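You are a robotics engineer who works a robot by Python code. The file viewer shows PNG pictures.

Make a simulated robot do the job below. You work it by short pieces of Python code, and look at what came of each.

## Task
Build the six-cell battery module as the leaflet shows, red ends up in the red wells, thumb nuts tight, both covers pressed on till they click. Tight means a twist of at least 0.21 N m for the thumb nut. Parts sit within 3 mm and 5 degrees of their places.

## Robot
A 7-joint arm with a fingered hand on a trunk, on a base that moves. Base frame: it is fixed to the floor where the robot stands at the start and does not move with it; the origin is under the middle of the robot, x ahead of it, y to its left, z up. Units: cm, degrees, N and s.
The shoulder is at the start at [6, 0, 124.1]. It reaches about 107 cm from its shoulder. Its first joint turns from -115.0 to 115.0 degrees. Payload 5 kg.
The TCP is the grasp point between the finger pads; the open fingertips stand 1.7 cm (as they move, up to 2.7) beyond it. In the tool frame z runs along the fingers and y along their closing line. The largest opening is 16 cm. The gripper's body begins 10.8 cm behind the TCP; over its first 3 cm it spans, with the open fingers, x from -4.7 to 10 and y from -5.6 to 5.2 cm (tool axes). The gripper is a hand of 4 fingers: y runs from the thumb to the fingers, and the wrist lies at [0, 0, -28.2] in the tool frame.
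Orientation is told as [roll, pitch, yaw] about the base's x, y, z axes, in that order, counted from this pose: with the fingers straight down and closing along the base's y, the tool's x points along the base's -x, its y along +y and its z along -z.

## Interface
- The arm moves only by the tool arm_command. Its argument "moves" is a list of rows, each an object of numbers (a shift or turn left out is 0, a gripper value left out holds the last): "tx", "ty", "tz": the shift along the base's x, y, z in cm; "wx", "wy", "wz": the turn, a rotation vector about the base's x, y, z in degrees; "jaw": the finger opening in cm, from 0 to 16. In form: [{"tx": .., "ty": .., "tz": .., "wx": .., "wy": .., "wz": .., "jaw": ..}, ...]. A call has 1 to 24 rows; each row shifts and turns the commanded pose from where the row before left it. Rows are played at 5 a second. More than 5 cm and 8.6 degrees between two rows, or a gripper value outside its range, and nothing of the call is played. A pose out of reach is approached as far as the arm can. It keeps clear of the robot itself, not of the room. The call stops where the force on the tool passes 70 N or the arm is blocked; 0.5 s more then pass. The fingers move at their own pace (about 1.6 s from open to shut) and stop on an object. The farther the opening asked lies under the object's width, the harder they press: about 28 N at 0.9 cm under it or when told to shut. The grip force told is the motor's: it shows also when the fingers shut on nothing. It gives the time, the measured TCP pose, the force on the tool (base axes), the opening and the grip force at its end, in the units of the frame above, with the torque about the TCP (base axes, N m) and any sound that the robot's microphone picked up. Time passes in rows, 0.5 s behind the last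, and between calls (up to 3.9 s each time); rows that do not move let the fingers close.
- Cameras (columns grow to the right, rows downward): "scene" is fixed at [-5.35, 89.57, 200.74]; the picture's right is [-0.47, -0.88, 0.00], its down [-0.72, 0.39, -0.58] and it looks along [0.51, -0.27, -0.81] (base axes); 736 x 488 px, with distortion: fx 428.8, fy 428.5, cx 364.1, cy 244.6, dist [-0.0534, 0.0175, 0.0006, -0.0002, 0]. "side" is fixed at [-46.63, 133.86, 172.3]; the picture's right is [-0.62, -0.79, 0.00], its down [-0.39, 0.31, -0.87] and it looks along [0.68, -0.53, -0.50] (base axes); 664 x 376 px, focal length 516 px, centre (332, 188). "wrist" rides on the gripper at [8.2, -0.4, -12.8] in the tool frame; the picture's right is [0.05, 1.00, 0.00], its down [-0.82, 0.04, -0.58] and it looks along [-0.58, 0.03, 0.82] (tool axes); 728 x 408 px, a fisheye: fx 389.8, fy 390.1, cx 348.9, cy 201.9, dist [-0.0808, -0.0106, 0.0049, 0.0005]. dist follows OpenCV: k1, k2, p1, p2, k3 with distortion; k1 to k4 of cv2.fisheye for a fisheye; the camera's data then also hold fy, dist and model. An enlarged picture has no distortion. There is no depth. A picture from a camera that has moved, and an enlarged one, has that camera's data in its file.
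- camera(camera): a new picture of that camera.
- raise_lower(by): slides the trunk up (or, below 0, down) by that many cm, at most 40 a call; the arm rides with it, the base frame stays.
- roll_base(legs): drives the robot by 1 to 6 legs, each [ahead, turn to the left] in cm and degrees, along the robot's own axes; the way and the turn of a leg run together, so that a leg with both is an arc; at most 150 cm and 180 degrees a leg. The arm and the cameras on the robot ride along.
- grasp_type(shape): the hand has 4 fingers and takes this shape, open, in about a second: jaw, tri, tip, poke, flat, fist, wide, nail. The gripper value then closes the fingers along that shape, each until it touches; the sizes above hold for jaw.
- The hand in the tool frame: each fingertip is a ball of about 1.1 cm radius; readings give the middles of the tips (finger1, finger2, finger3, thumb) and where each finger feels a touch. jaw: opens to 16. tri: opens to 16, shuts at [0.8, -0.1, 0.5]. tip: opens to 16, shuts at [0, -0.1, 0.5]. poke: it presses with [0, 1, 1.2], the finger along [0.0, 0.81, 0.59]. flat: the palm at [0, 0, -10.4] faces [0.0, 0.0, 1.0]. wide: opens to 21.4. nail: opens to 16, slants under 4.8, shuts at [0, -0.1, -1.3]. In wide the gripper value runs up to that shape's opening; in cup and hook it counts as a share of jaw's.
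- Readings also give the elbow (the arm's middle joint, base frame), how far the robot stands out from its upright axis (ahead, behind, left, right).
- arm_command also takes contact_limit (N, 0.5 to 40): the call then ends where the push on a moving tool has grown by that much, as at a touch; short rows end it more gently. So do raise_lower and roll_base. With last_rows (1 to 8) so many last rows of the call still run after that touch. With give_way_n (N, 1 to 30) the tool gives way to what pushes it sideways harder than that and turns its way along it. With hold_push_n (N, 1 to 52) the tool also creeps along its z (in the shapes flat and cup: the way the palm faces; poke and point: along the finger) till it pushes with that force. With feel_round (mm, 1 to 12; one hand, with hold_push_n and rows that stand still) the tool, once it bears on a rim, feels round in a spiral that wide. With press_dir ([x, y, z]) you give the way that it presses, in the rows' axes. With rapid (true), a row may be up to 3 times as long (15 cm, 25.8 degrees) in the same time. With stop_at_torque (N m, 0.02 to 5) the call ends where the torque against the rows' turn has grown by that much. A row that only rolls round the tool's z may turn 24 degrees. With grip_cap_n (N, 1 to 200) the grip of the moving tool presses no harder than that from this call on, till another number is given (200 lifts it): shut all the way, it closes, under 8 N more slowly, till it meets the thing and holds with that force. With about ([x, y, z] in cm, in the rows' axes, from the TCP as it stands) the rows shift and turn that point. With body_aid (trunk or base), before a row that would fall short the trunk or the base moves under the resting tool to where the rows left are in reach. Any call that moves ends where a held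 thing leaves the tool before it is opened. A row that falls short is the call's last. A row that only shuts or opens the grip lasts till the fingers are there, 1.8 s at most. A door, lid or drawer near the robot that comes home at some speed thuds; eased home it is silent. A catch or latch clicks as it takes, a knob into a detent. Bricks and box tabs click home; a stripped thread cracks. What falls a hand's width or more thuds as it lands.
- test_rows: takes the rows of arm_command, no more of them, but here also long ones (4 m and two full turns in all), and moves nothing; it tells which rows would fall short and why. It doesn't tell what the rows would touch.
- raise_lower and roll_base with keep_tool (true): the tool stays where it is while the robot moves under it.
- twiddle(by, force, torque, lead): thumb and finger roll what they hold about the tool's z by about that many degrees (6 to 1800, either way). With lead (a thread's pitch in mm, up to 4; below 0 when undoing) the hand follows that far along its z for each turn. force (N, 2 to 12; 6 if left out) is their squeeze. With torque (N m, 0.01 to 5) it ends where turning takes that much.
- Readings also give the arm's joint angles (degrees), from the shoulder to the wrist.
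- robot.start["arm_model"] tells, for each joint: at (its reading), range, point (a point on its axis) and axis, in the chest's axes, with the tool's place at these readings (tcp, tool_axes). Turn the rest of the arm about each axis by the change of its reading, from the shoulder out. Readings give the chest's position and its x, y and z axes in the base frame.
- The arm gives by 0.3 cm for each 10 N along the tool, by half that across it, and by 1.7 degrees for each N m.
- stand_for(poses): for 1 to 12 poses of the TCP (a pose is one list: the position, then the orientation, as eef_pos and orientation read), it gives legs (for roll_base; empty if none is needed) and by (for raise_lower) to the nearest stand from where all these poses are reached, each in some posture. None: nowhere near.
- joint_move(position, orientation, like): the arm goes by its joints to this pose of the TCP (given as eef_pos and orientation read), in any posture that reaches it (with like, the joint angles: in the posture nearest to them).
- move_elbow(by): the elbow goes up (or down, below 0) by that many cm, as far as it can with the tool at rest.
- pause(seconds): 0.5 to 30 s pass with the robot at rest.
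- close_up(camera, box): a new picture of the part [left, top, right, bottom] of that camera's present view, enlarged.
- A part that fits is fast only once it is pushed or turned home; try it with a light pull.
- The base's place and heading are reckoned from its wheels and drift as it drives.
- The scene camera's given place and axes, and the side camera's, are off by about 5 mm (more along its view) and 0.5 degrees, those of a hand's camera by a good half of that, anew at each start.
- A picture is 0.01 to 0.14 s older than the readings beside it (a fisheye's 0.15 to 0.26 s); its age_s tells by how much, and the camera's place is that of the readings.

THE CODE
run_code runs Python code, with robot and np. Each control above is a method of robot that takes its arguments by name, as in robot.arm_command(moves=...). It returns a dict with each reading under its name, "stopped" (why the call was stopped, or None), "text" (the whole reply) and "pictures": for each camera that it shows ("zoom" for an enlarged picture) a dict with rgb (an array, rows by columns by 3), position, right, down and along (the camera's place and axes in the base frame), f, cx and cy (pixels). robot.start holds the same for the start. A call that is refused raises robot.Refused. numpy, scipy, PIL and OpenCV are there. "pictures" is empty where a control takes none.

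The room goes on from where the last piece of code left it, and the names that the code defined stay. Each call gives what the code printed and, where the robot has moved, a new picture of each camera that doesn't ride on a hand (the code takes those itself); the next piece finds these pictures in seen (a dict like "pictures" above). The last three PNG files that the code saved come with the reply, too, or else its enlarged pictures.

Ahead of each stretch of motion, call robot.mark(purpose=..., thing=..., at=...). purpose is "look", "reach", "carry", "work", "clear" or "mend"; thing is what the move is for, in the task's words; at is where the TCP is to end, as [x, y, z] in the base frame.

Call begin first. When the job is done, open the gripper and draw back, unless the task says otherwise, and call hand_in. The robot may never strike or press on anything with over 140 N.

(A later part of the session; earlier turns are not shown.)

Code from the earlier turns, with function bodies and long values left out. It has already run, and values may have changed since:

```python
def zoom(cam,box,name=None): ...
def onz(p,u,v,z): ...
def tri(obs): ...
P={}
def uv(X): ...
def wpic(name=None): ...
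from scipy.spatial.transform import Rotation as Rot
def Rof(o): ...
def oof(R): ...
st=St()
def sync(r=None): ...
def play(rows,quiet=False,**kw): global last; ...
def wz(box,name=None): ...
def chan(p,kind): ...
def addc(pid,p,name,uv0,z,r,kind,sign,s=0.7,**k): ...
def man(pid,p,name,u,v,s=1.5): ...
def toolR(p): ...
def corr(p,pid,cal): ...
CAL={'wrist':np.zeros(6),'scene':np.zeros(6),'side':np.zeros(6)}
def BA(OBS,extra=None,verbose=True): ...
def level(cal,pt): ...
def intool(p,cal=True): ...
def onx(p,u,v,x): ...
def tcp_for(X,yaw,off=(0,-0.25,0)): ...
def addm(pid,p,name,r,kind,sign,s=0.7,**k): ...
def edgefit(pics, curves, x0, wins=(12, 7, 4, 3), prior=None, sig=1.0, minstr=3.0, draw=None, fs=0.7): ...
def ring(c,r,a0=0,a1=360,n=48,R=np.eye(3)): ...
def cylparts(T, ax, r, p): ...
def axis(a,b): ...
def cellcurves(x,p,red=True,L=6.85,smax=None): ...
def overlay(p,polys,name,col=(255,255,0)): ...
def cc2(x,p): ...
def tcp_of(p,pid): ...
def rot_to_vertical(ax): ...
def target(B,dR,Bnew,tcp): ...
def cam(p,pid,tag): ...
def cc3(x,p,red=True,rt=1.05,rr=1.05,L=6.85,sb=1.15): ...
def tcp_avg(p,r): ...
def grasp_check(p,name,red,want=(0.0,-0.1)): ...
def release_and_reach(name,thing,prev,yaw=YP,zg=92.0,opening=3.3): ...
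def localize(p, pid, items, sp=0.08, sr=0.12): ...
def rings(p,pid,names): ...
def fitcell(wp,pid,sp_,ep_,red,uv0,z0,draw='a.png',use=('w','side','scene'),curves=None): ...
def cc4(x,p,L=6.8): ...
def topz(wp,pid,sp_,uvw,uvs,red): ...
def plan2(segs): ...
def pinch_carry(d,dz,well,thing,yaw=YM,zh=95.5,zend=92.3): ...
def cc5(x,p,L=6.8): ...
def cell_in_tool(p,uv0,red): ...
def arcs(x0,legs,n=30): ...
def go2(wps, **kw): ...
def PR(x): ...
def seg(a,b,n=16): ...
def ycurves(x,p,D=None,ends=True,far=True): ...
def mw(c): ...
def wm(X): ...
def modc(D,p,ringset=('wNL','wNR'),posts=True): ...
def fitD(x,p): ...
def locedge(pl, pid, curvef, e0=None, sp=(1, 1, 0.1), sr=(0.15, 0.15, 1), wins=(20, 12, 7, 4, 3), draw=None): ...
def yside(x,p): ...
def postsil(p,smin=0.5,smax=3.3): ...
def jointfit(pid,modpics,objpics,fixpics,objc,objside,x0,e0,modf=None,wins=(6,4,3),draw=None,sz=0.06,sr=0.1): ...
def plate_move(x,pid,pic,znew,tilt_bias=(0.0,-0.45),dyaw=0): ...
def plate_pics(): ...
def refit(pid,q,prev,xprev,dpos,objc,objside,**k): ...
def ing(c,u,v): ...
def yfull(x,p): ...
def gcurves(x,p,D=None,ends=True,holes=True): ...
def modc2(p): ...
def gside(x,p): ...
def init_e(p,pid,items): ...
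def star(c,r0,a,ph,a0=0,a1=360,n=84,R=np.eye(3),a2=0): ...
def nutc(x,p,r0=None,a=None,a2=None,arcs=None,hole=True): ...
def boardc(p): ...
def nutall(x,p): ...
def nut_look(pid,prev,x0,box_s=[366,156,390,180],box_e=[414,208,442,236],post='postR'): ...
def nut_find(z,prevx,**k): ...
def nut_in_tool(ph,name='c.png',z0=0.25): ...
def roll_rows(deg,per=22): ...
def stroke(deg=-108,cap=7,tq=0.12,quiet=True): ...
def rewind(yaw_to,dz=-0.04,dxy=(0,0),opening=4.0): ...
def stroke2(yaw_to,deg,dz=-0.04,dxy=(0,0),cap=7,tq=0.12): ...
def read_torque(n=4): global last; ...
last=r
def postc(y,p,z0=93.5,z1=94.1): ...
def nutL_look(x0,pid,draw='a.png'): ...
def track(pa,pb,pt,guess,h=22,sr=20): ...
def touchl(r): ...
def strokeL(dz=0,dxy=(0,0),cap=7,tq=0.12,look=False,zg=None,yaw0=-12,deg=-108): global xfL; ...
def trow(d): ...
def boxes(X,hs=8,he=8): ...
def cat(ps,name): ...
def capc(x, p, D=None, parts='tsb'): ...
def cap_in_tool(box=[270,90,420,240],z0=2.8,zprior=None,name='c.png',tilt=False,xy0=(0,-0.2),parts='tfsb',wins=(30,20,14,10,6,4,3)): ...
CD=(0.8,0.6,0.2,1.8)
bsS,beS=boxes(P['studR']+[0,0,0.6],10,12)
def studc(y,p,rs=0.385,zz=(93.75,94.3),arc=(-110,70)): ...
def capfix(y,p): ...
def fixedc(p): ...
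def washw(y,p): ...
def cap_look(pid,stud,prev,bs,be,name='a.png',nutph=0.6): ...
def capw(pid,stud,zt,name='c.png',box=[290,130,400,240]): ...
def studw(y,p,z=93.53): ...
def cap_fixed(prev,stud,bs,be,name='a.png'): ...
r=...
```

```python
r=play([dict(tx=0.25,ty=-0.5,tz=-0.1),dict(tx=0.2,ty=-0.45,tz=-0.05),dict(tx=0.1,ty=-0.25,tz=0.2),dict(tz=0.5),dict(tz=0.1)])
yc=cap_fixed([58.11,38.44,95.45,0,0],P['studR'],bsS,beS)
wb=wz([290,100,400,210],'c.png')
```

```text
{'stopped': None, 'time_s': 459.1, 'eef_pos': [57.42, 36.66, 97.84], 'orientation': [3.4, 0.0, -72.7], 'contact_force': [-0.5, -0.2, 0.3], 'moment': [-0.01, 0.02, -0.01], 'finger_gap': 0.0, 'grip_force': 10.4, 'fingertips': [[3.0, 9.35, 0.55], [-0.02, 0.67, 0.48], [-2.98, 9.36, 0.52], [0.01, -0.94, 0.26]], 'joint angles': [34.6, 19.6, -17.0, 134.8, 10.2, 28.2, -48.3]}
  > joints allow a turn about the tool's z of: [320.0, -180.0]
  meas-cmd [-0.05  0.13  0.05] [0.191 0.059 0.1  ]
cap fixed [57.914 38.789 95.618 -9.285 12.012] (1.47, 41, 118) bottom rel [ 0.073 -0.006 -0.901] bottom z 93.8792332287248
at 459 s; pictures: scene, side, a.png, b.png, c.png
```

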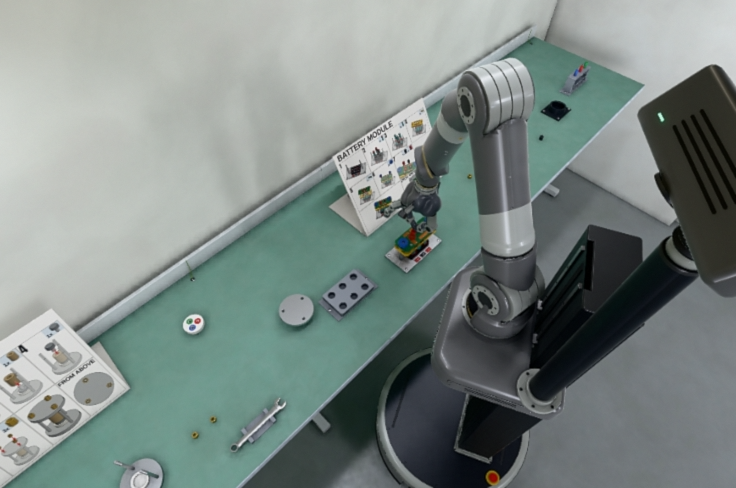

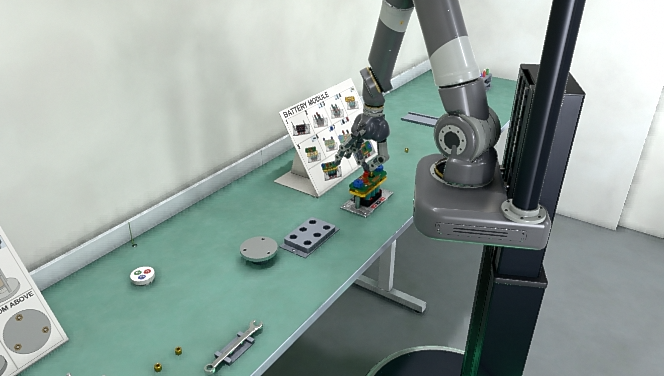

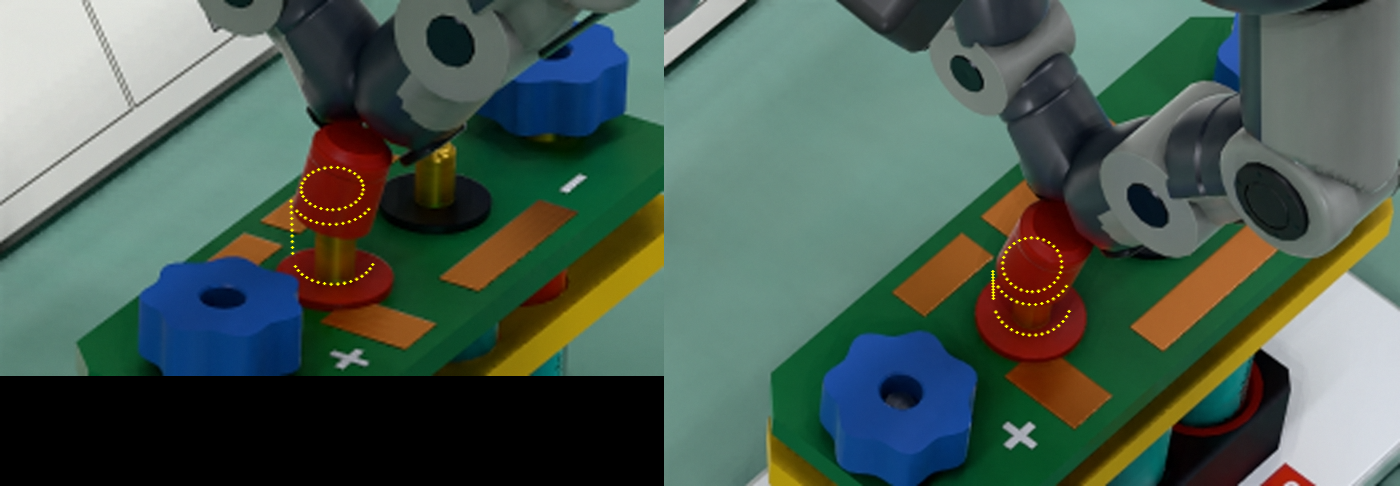

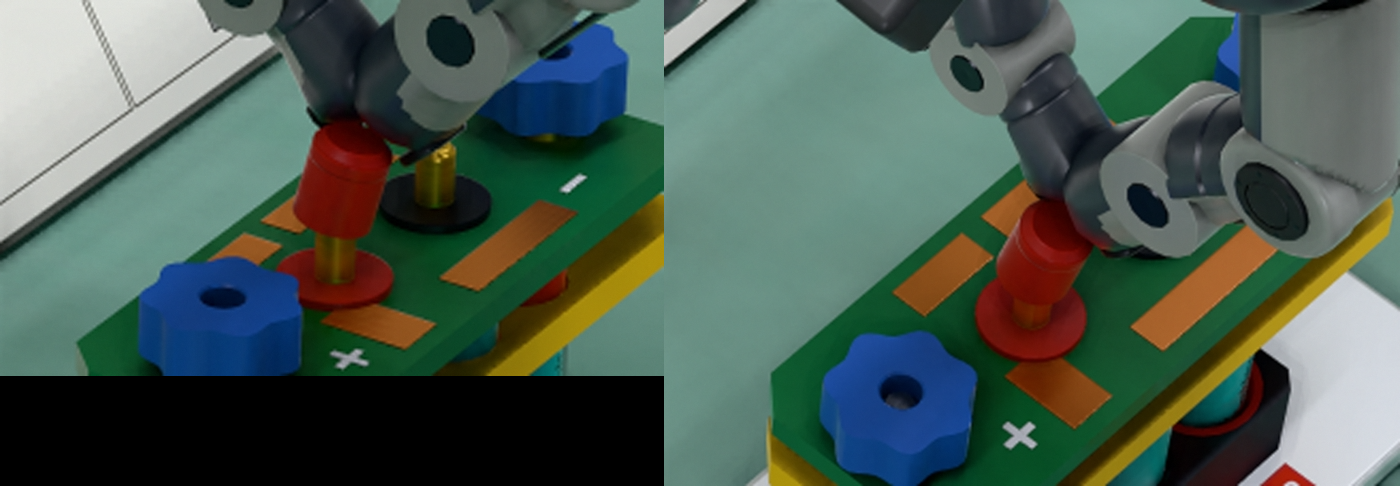

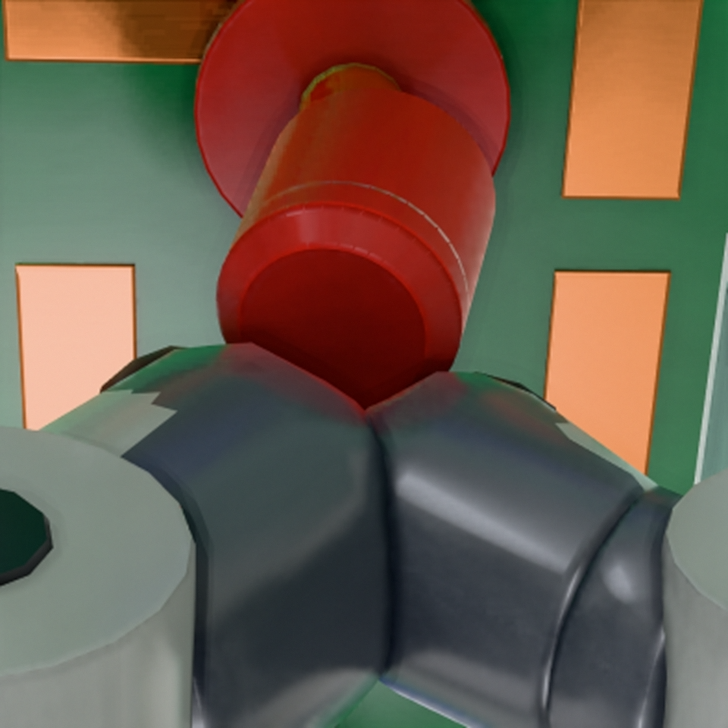

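```python
s63=zoom('side',[359,167,371,179]); e63=zoom('scene',[405,223,419,237]); cat([s63,e63],'b.png')
pf=[cam(s63,'side','side'),cam(e63,'scene','scene')]
def capall(y,p):
    cs=capc(y,p,None,'tfsb'); return cs
best=None
for z in (96.3,96.5,96.7):
  for a,b in((-10,-8),(-14,-4),(-5,-14),(-15,-15)):
    B=np.array([58.2,38.42,z-1.75]); T=B+axis(a,b)*1.8
    y,sd,q=edgefit(pf,lambda y,p:capc(y,p,None,'fsb'),[*T,a,b],wins=(24,16,10,6,4,3),minstr=0.8)
    if best is None or q[1]>best[1][1]: best=(y,q)
y,sd,q=edgefit(pf,lambda y,p:capc(y,p,None,'fsb'),best[0],wins=(4,3),minstr=0.8,draw='a.png'); print(y,sd,q,'bottom',y[:3]-axis(y[3],y[4])*1.8)
ycap=y
w63=wz([200,40,480,270]); prevpid='w62'
e=locedge([w63],'w63',fixedc,CAL['w62'].copy(),wins=(14,10,7,4,3)); t0=tcp_of(w63,'w63'); Rt=toolR(w63)
wb=wz([290,100,400,210]); c=cam(wb,'w63','w')
yw,sd,q=edgefit([c],lambda y,p:capc(y,p,None,'tfsb'),ycap,wins=(20,14,10,6,4,3),minstr=0.8,draw='c.png',prior=lambda y:[(y[2]-ycap[2])/0.01]); print(yw,sd,q,'bottom',yw[:3]-axis(yw[3],yw[4])*1.8)
print('tcp',t0,'top in tool',Rt.T@(yw[:3]-t0),'axis in tool',Rt.T@axis(yw[3],yw[4]))
print(last['text'])
```

```text
[ 57.904  38.231  96.509 -11.576  -6.73 ] [0.016 0.015 0.014 0.446 0.518] (0.31, 81, 100) bottom [58.263 38.438 94.757]
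w63 [ 1.11   0.443  0.183 -0.002  0.37  -0.279] [0.016 0.008 0.025 0.069 0.206 0.072] (0.4, 128, 171)
[ 57.96   38.254  96.513 -10.755  -3.372] [0.004 0.006 0.015 0.229 0.159] (0.47, 49, 68) bottom [58.295 38.358 94.747]
tcp [58.629 37.335 97.898] top in tool [ 1.076 -0.446  1.362] axis in tool [ 0.001 -0.137 -0.991]
time_s: 459.1
eef_pos: [57.42, 36.66, 97.84]
orientation: [3.4, 0.0, -72.7]
contact_force: [-0.5, -0.2, 0.3]
moment: [-0.01, 0.02, -0.01]
finger_gap: 0.0
grip_force: 10.4
shape: tip
fingertips: [[3.0, 9.35, 0.55], [-0.02, 0.67, 0.48], [-2.98, 9.36, 0.52], [0.01, -0.94, 0.26]]
joint angles: [34.6, 19.6, -17.0, 134.8, 10.2, 28.2, -48.3]
elbow: [35.57, 42.51, 159.29]
joints allow a turn about the tool's z of: [320.0, -180.0]
trunk travel left (down, up): [-84.9, 14.1]
robot x, y, heading: [14.64, 37.57, 42.6]
stands out: [42.7, 30.2, 34.5, 37.6]
chest position: [14.53, 37.45, 123.97]
chest axes: [[0.739, 0.6737, 0.0], [-0.6737, 0.739, 0.0], [0.0, 0.0, 1.0]]
at 459 s; pictures: b.png, a.png, c.png
```

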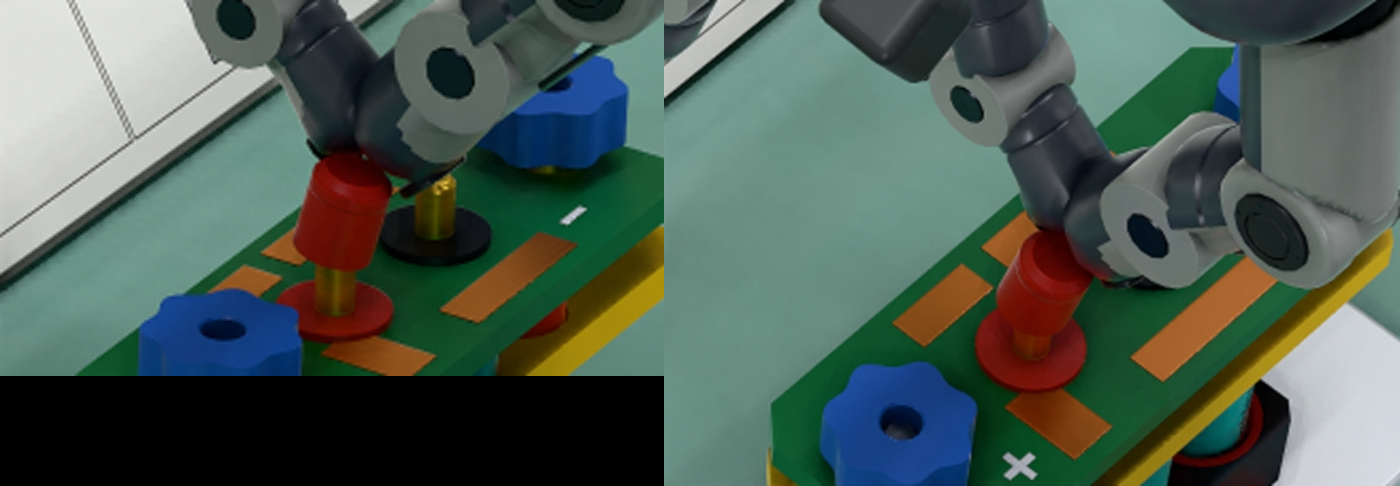

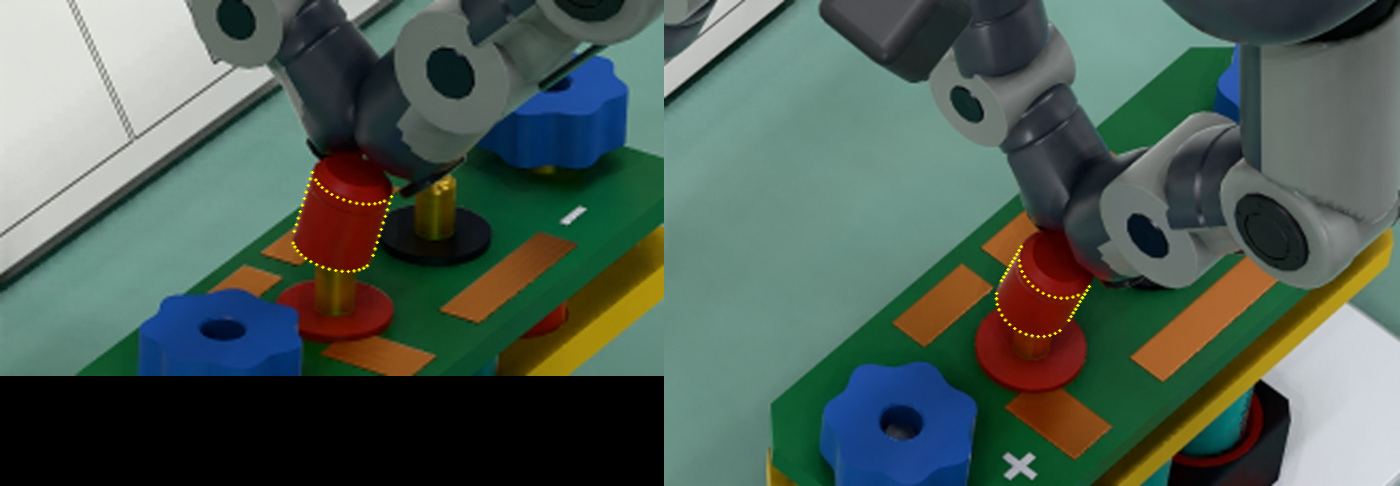

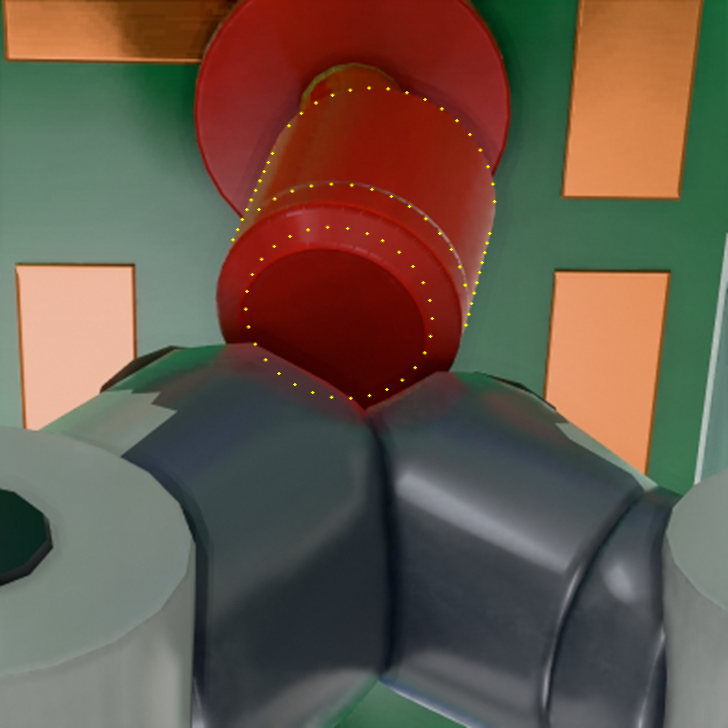

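```python
wb=wz([290,100,400,210]); c=cam(wb,'w63','w')
def capw2(y,p):
    r,rt,hc,H=CD; ax=axis(y[3],y[4]); T=np.array(y[:3]); R,h=cylparts(T,ax,r,p); cs=[ring(T,rt,-95,95,20,R),ring(T-ax*hc,r,-100,100,22,R),ring(T-ax*H,r,-70,70,16,R)]
    for sg in(-1,1):
        o=R@np.array([np.cos(np.radians(h*sg)),np.sin(np.radians(h*sg)),0])*r; cs.append(seg(T+o-ax*(hc+0.3),T+o-ax*(H-0.1),10))
    return cs
T0=onz(c,334,327,96.51); B0=np.array([58.29,38.37,94.75]); v=(T0-B0); y0=[*T0,np.degrees(np.arctan(v[0]/v[2])),np.degrees(np.arctan(v[1]/v[2]))]
yw,sd,q=edgefit([c],capw2,y0,wins=(8,6,4,3),minstr=0.8,draw='c.png',prior=lambda y:[(y[2]-96.51)/0.02]); print(yw,sd,q,'bottom',yw[:3]-axis(yw[3],yw[4])*1.8)
print('top in tool',Rt.T@(yw[:3]-t0),'axis in tool',Rt.T@axis(yw[3],yw[4]))
s63=zoom('side',[361,167,371,175],'a.png'); wn=wz([300,140,390,190],'b.png')
```

```text
[ 57.936  38.188  96.653 -10.485  -8.191] [0.007 0.014 0.034 0.107 0.152] (0.24, 67, 79) bottom [58.26 38.44 94.9 ]
top in tool [ 1.02  -0.481  1.219] axis in tool [-0.08  -0.156 -0.985]
at 459 s; pictures: c.png, a.png, b.png
```

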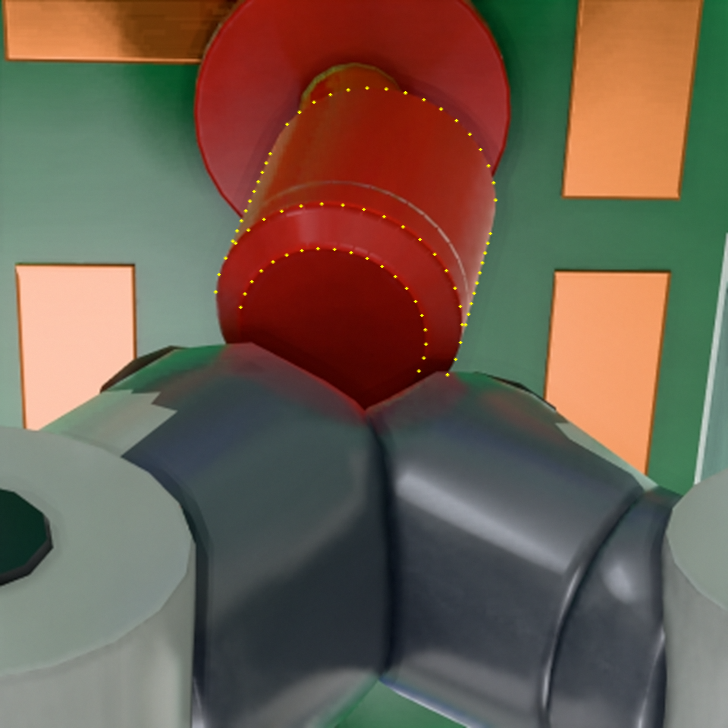

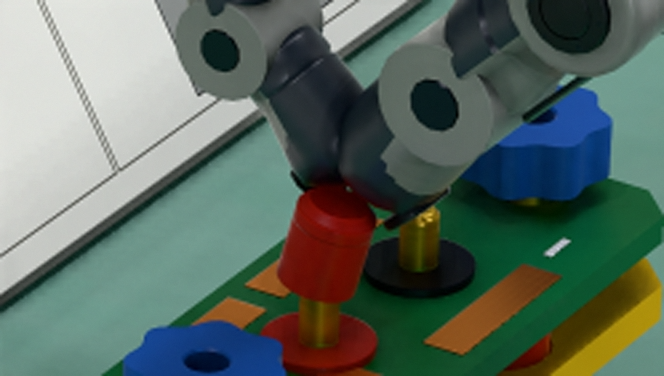

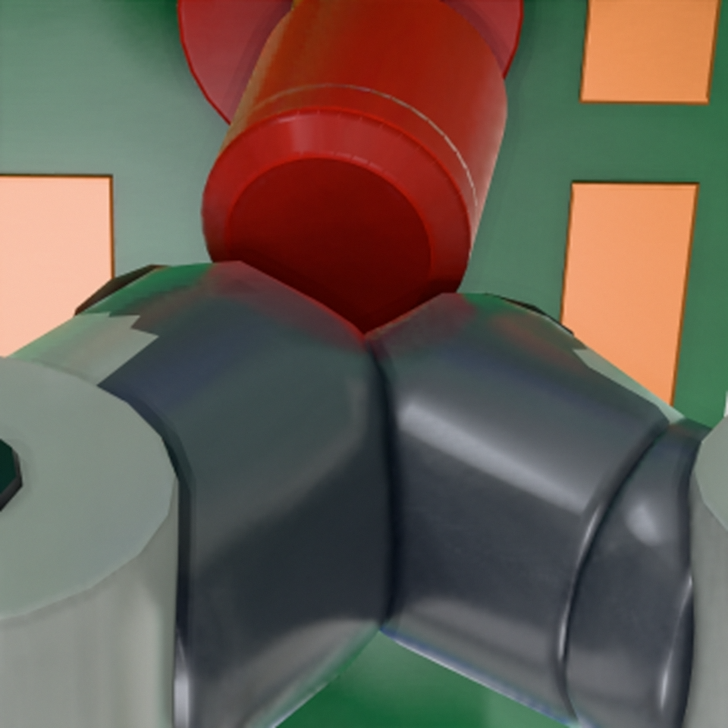

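```python
dR=Rot.from_rotvec(np.radians([-6.3,9.5,0])).as_matrix()
B0=np.array([58.26,38.44,94.8])
wps=[]
for f in (0.2,0.45,0.7,0.9,1.0):
    d_=Rot.from_rotvec(np.radians(np.array([-6.3,9.5,0])*f)).as_matrix()
    wps.append(target(B0,d_,B0+(np.array([58.135,38.425,94.8])-B0)*f,t0))
rows=[]; pp,RR=st.p.copy(),st.R.copy()
for p_,R_ in wps:
    w=np.degrees(Rot.from_matrix(R_@RR.T).as_rotvec()); d=p_-pp
    rows.append(dict(tx=d[0],ty=d[1],tz=d[2],wx=w[0],wy=w[1],wz=w[2])); pp,RR=p_,R_
print(robot.test_rows(moves=rows)['text'])
r=play(rows+[dict()],contact_limit=3)
s63=zoom('side',[359,167,371,179]); e63=zoom('scene',[405,223,419,237]); cat([s63,e63],'b.png'); wb=wz([290,100,400,210],'c.png')
```

```text
every row is in reach
fingertips at the last pose, as now bent (base frame): [[65.6, 42.7, 95.9], [58.2, 37.3, 97.2], [67.4, 37.0, 96.3], [56.7, 36.8, 97.7]]
{'stopped': 'stopped in row 5: the held thing left the tool; the commanded pose is now the measured one', 'time_s': 460.6, 'eef_pos': [57.52, 37.14, 97.75], 'orientation': [-5.1, -2.2, -72.6], 'contact_force': [0.6, 0.7, 1.2], 'moment': [0.0, 0.04, -0.01], 'finger_gap': 0.0, 'grip_force': 13.9, 'fingertips': [[3.0, 9.35, 0.55], [-0.02, 0.67, 0.48], [-3.0, 9.35, 0.42], [0.03, -0.91, 0.33]], 'joint angles': [25.7, 23.8, -22.5, 128.9, -0.7, 38.4, -39.5]}
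  > joints allow a turn about the tool's z of: [310.0, -180.0]
  > stopped in row 5: the held thing left the tool; the commanded pose is now the measured one
  meas-cmd [-0.34   0.283 -0.039] [ 1.866 -1.98  -0.024]
at 461 s; pictures: scene, side, b.png, c.png
```

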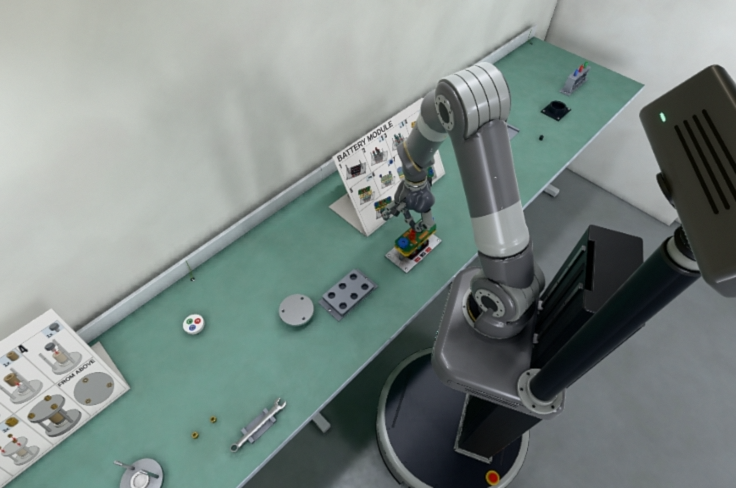

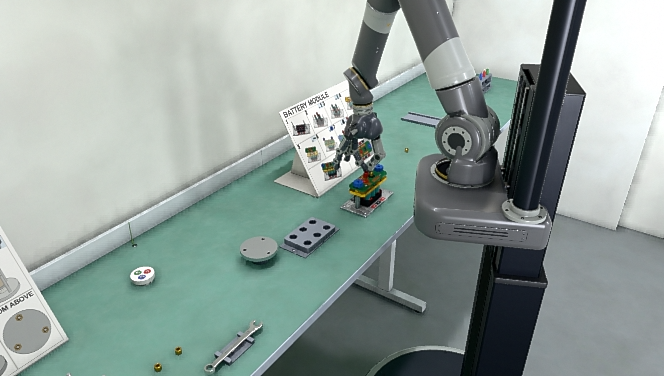

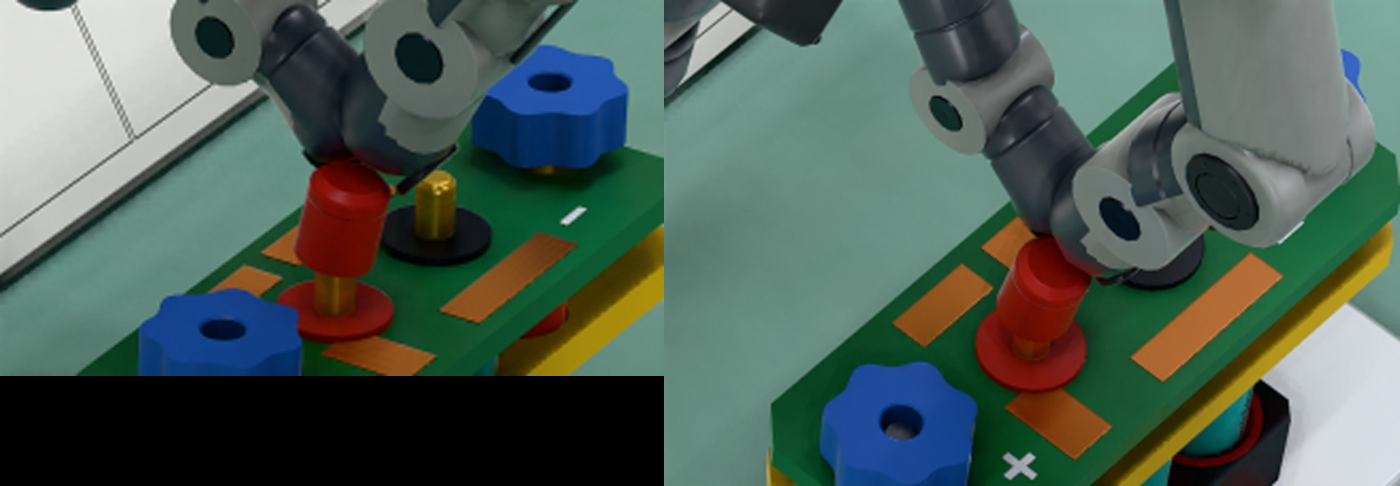

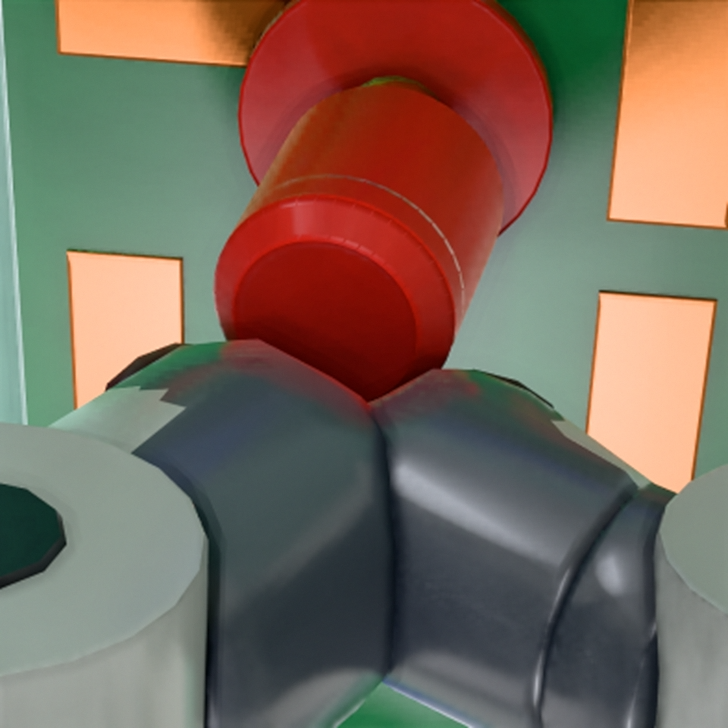

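```python
def cap_pose(y0,pid,prev,bs=[359,167,371,179],be=[405,223,419,237],wbox=[290,100,400,210],wins=(16,10,6,4,3)):
    s=zoom('side',bs); e=zoom('scene',be); pf=[cam(s,'side','side'),cam(e,'scene','scene')]
    y,sd,q=edgefit(pf,lambda y,p:capc(y,p,None,'tfsb'),y0,wins=wins,minstr=0.8,draw='a.png'); print('fixed',y,q,'bottom',y[:3]-axis(y[3],y[4])*1.8); cat([s,e],'b.png')
    w=wz([200,40,480,270]); e=locedge([w],pid,fixedc,CAL[prev].copy(),wins=(20,14,10,7,4,3)); t0=tcp_of(w,pid); Rt=toolR(w)
    wb=wz(wbox); c=cam(wb,pid,'w')
    yw,sd,q=edgefit([c],capw2,y,wins=(14,10,6,4,3),minstr=0.8,draw='c.png',prior=lambda z:[(z[2]-y[2])/0.02]); print('wrist',yw,q,'bottom',yw[:3]-axis(yw[3],yw[4])*1.8)
    print('tcp',t0,'top in tool',Rt.T@(yw[:3]-t0),'axis in tool',Rt.T@axis(yw[3],yw[4]))
    return y,yw,t0,Rt
y,yw,t0,Rt=cap_pose([57.98,38.3,96.4,-8,-5],'w64','w63')
```

```text
fixed [57.912 38.295 96.402 -8.9   -5.523] (0.5, 108, 160) bottom [58.189 38.466 94.631]
w64 [ 1.214  0.619  0.221 -0.339  0.627 -0.508] [0.016 0.01  0.019 0.161 0.217 0.077] (0.49, 129, 180)
wrist [57.988 38.387 96.534 -6.491 -4.065] (0.26, 70, 79) bottom [58.191 38.514 94.75 ]
tcp [58.894 37.678 97.878] top in tool [ 0.996 -0.535  1.361] axis in tool [-0.07  -0.216 -0.974]
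at 461 s; pictures: a.png, b.png, c.png
```

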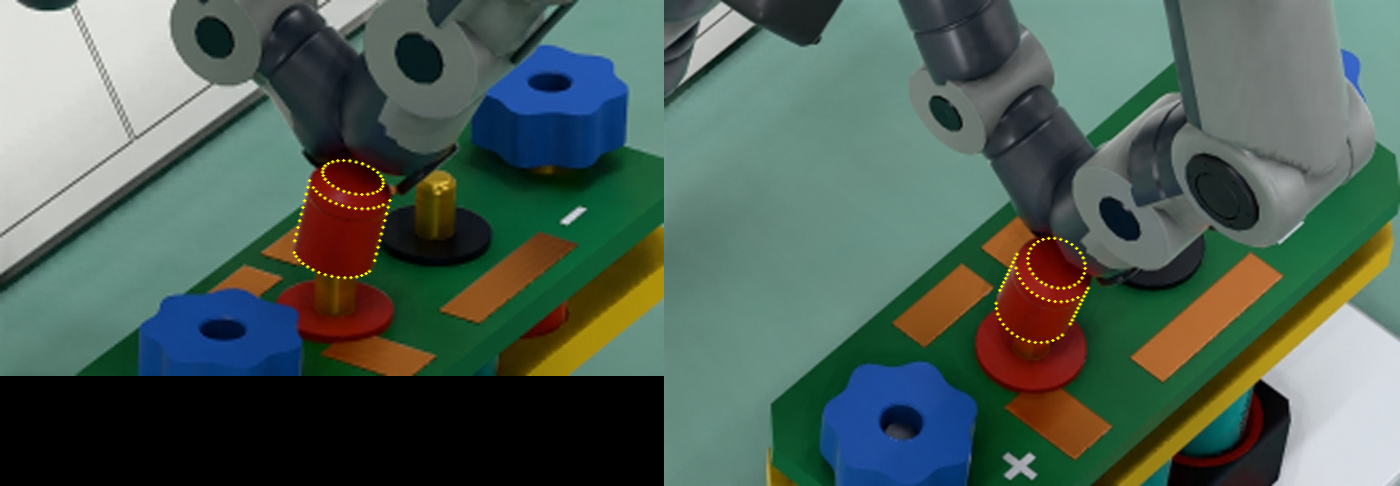

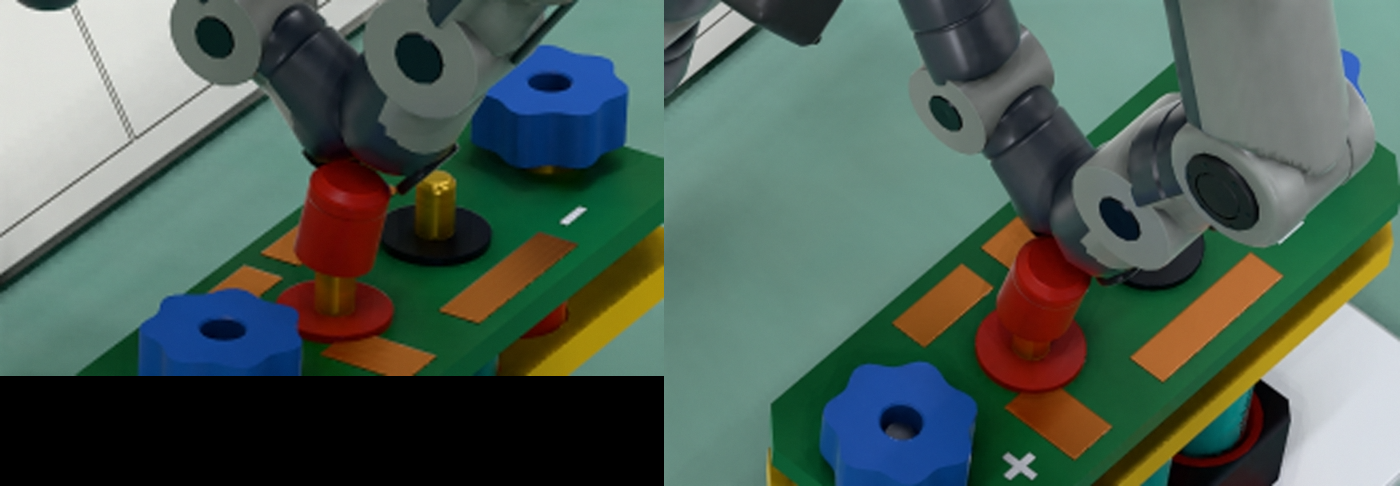

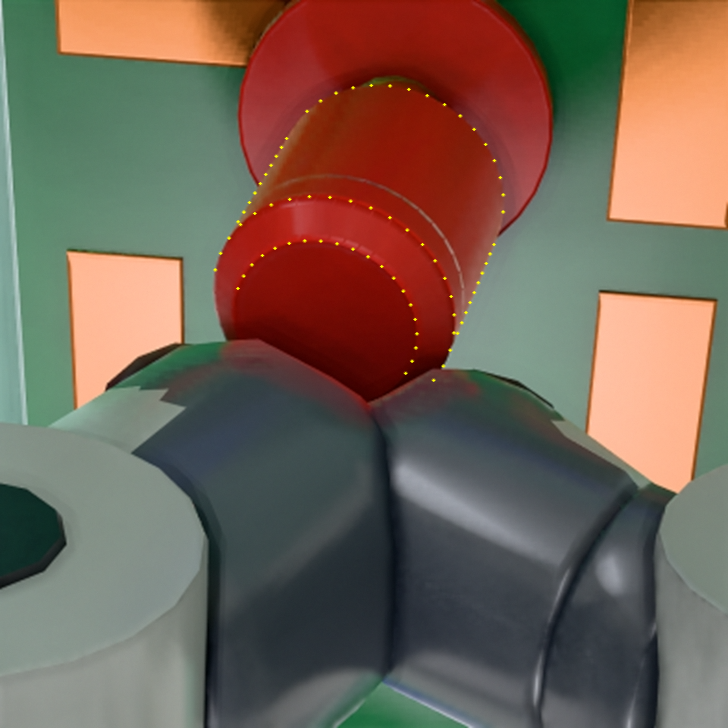

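```python
Tcap=np.array([57.95,38.34,96.45]); axc=axis(-7.7,-4.8)
def rot_between(a,b):
    v=np.cross(a,b); s=np.linalg.norm(v); return Rot.from_rotvec(v/s*np.arctan2(s,a@b)).as_matrix() if s>1e-9 else np.eye(3)
R1=rot_between(np.array([0,0,1.]),axc)@Rof([0,0,-72.3]); print(oof(R1))
dW=st.p-t0   # reading minus world
rv=Rot.from_matrix(R1@st.R.T).as_rotvec()
def pose_for(f,tin): 
    R_=Rot.from_rotvec(rv*f).as_matrix()@st.R; return (Tcap-R_@np.array(tin)+dW,R_)
print('now in tool',st.R.T@(Tcap-t0))
wps=[pose_for(0.3,(0.75,-0.35,1.55)),pose_for(0.6,(0.35,-0.2,1.35)),pose_for(0.85,(0.1,-0.14,0.9)),pose_for(1,(0.0,-0.13,0.35)),pose_for(1,(0.0,-0.13,0.1)),pose_for(1,(0.0,-0.13,0.05))]
def rows_from(wps,p0=None,R0=None):
    rows=[]; pp=st.p.copy() if p0 is None else p0; RR=st.R.copy() if R0 is None else R0
    for p_,R_ in wps:
        w=np.degrees(Rot.from_matrix(R_@RR.T).as_rotvec()); d=p_-pp
        rows.append(dict(tx=float(d[0]),ty=float(d[1]),tz=float(d[2]),wx=float(w[0]),wy=float(w[1]),wz=float(w[2]))); pp,RR=p_,R_
    return rows
r=play([dict(jaw=3.3,tz=0.12),dict(),dict()],grip_cap_n=6)
s63=zoom('side',[359,167,371,179]); e63=zoom('scene',[405,223,419,237]); cat([s63,e63],'b.png'); wb=wz([290,100,400,210],'c.png')
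```

```text
[  8.774   2.201 -72.131]
now in tool [ 0.968 -0.577  1.448]
{'stopped': None, 'time_s': 461.7, 'eef_pos': [57.58, 37.0, 97.81], 'orientation': [-5.1, -2.2, -72.6], 'contact_force': [-0.1, 0.8, 0.2], 'moment': [-0.01, 0.01, -0.01], 'finger_gap': 3.16, 'grip_force': 0.1, 'fingertips': [[3.04, 12.41, -1.52], [0.0, 2.7, 0.66], [-2.97, 12.39, -1.42], [0.09, -2.87, 0.42]], 'joint angles': [25.7, 23.6, -22.5, 128.9, -0.8, 38.5, -39.4]}
  > mean force: [0.34, 0.07, -0.19]
  > joints allow a turn about the tool's z of: [320.0, -180.0]
  meas-cmd [ 0.06 -0.14 -0.06] [0. 0. 0.]
at 462 s; pictures: scene, side, b.png, c.png
```

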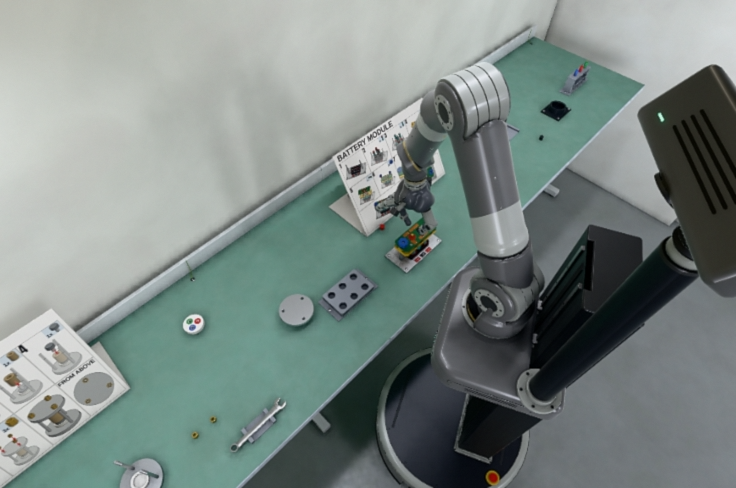

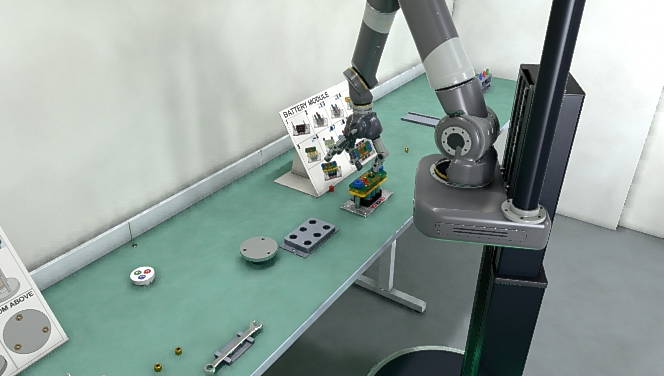

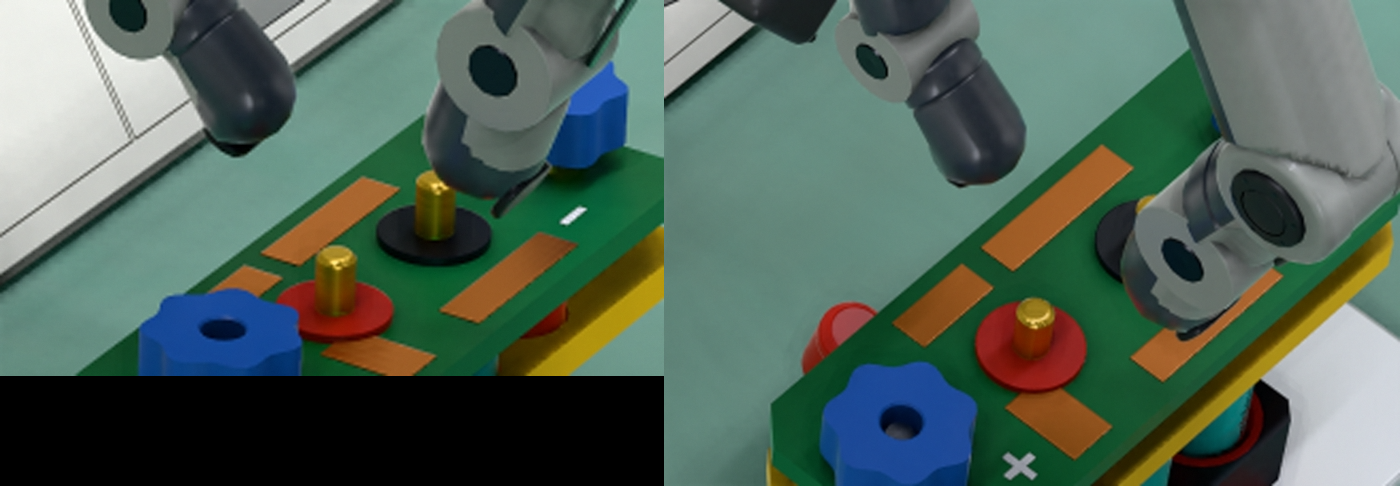

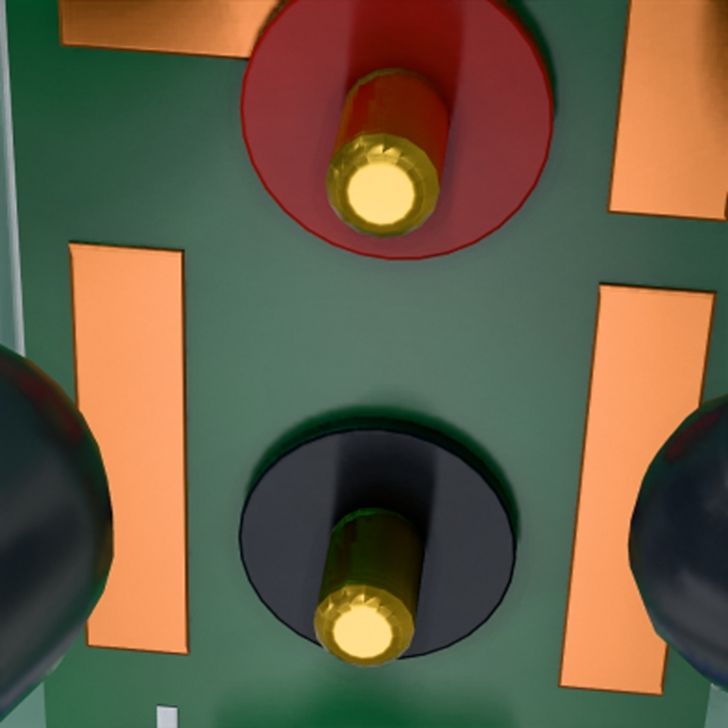

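```python
print(last['text'])
sc=robot.camera(camera='scene')['pictures']['scene']; sd_=robot.camera(camera='side')['pictures']['side']
e65=zoom('scene',[355,200,425,260],'a.png'); s65=zoom('side',[305,165,385,215],'b.png'); w65=wpic('c.png')
```

```text
time_s: 461.7
eef_pos: [57.58, 37.0, 97.81]
orientation: [-5.1, -2.2, -72.6]
contact_force: [-0.1, 0.8, 0.2]
mean force: [0.34, 0.07, -0.19]
moment: [-0.01, 0.01, -0.01]
finger_gap: 3.16
grip_force: 0.1
shape: tip
fingertips: [[3.04, 12.41, -1.52], [0.0, 2.7, 0.66], [-2.97, 12.39, -1.42], [0.09, -2.87, 0.42]]
joint angles: [25.7, 23.6, -22.5, 128.9, -0.8, 38.5, -39.4]
elbow: [37.47, 45.33, 158.03]
joints allow a turn about the tool's z of: [320.0, -180.0]
trunk travel left (down, up): [-84.9, 14.1]
robot x, y, heading: [14.64, 37.57, 42.6]
stands out: [45.9, 30.2, 34.5, 38.9]
chest position: [14.53, 37.44, 123.97]
chest axes: [[0.739, 0.6737, 0.0], [-0.6737, 0.739, 0.0001], [0.0001, 0.0, 1.0]]
at 462 s; pictures: a.png, b.png, c.png
```

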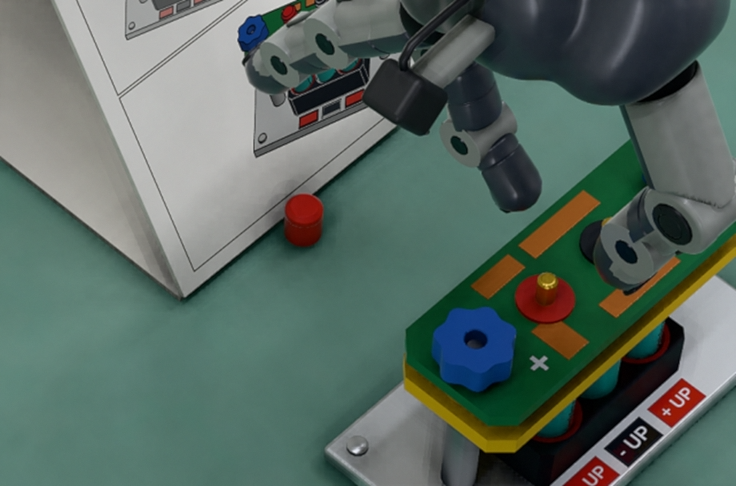

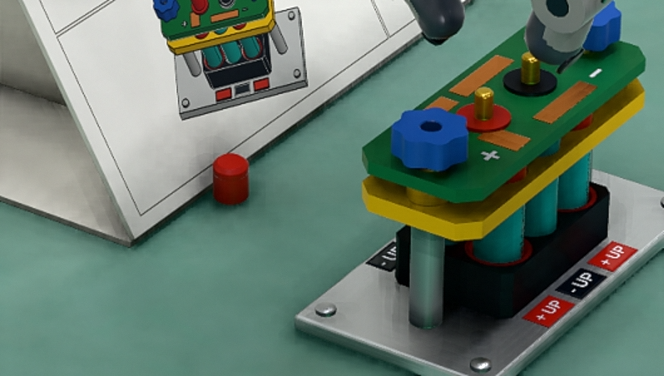

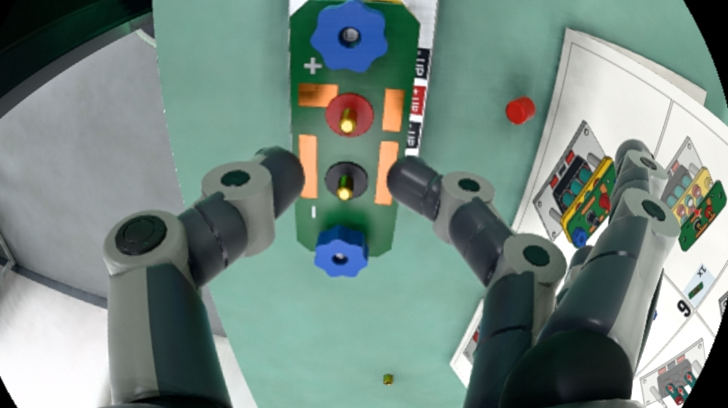

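```python
X,res=tri([(cam(e65,'scene','scene'),304,207),(cam(s65,'side','side'),231,163)]); print(X,res,uv(X))
bsR,beR=boxes(X-[0,0,0.8]); sR=zoom('side',bsR); eR=zoom('scene',beR); pf=[cam(sR,'side','side'),cam(eR,'scene','scene')]
y,sd,q=edgefit(pf,lambda y,p:capc(y,p,None,'tfsb'),[*X,0,0],wins=(14,8,6,4,3),minstr=0.6,draw='a.png'); print(y,sd,q,uv(y[:3])); RC2=y[:3].copy()
cat([sR,eR],'b.png'); wz([495,85,545,135],'c.png')
for n in ['lfBL','lfBR','lfTL','lfTR','rivFL','rivFR','rivNL']: print(n,uv(P[n]))
print(uv(onz(cam(e65,'scene','scene'),183,298,84.97)),uv(onz(cam(e65,'scene','scene'),395,128,84.97)),uv(onz(cam(e65,'scene','scene'),326,450,85.5)))
```

```text
[71.102 41.567 86.438] [0.02, 0.02] [79.946 19.801 86.438]
[71.094 41.591 86.558 -3.247  3.123] [0.016 0.013 0.015 0.641 0.506] (1.02, 80, 160) [79.944 19.826 86.558]
lfBL [80.588 26.045 85.376]
lfBR [ 81.477 -15.991  85.372]
lfTL [ 95.621  26.435 111.466]
lfTR [ 96.13  -15.153 111.461]
rivFL [70.273 26.569 85.808]
rivFR [70.585 10.561 85.811]
rivNL [62.69  26.422 85.808]
[80.829 25.986 84.97 ] [81.011 12.993 84.97 ] [71.112 27.489 85.5  ]
at 462 s; pictures: a.png, b.png, c.png
```

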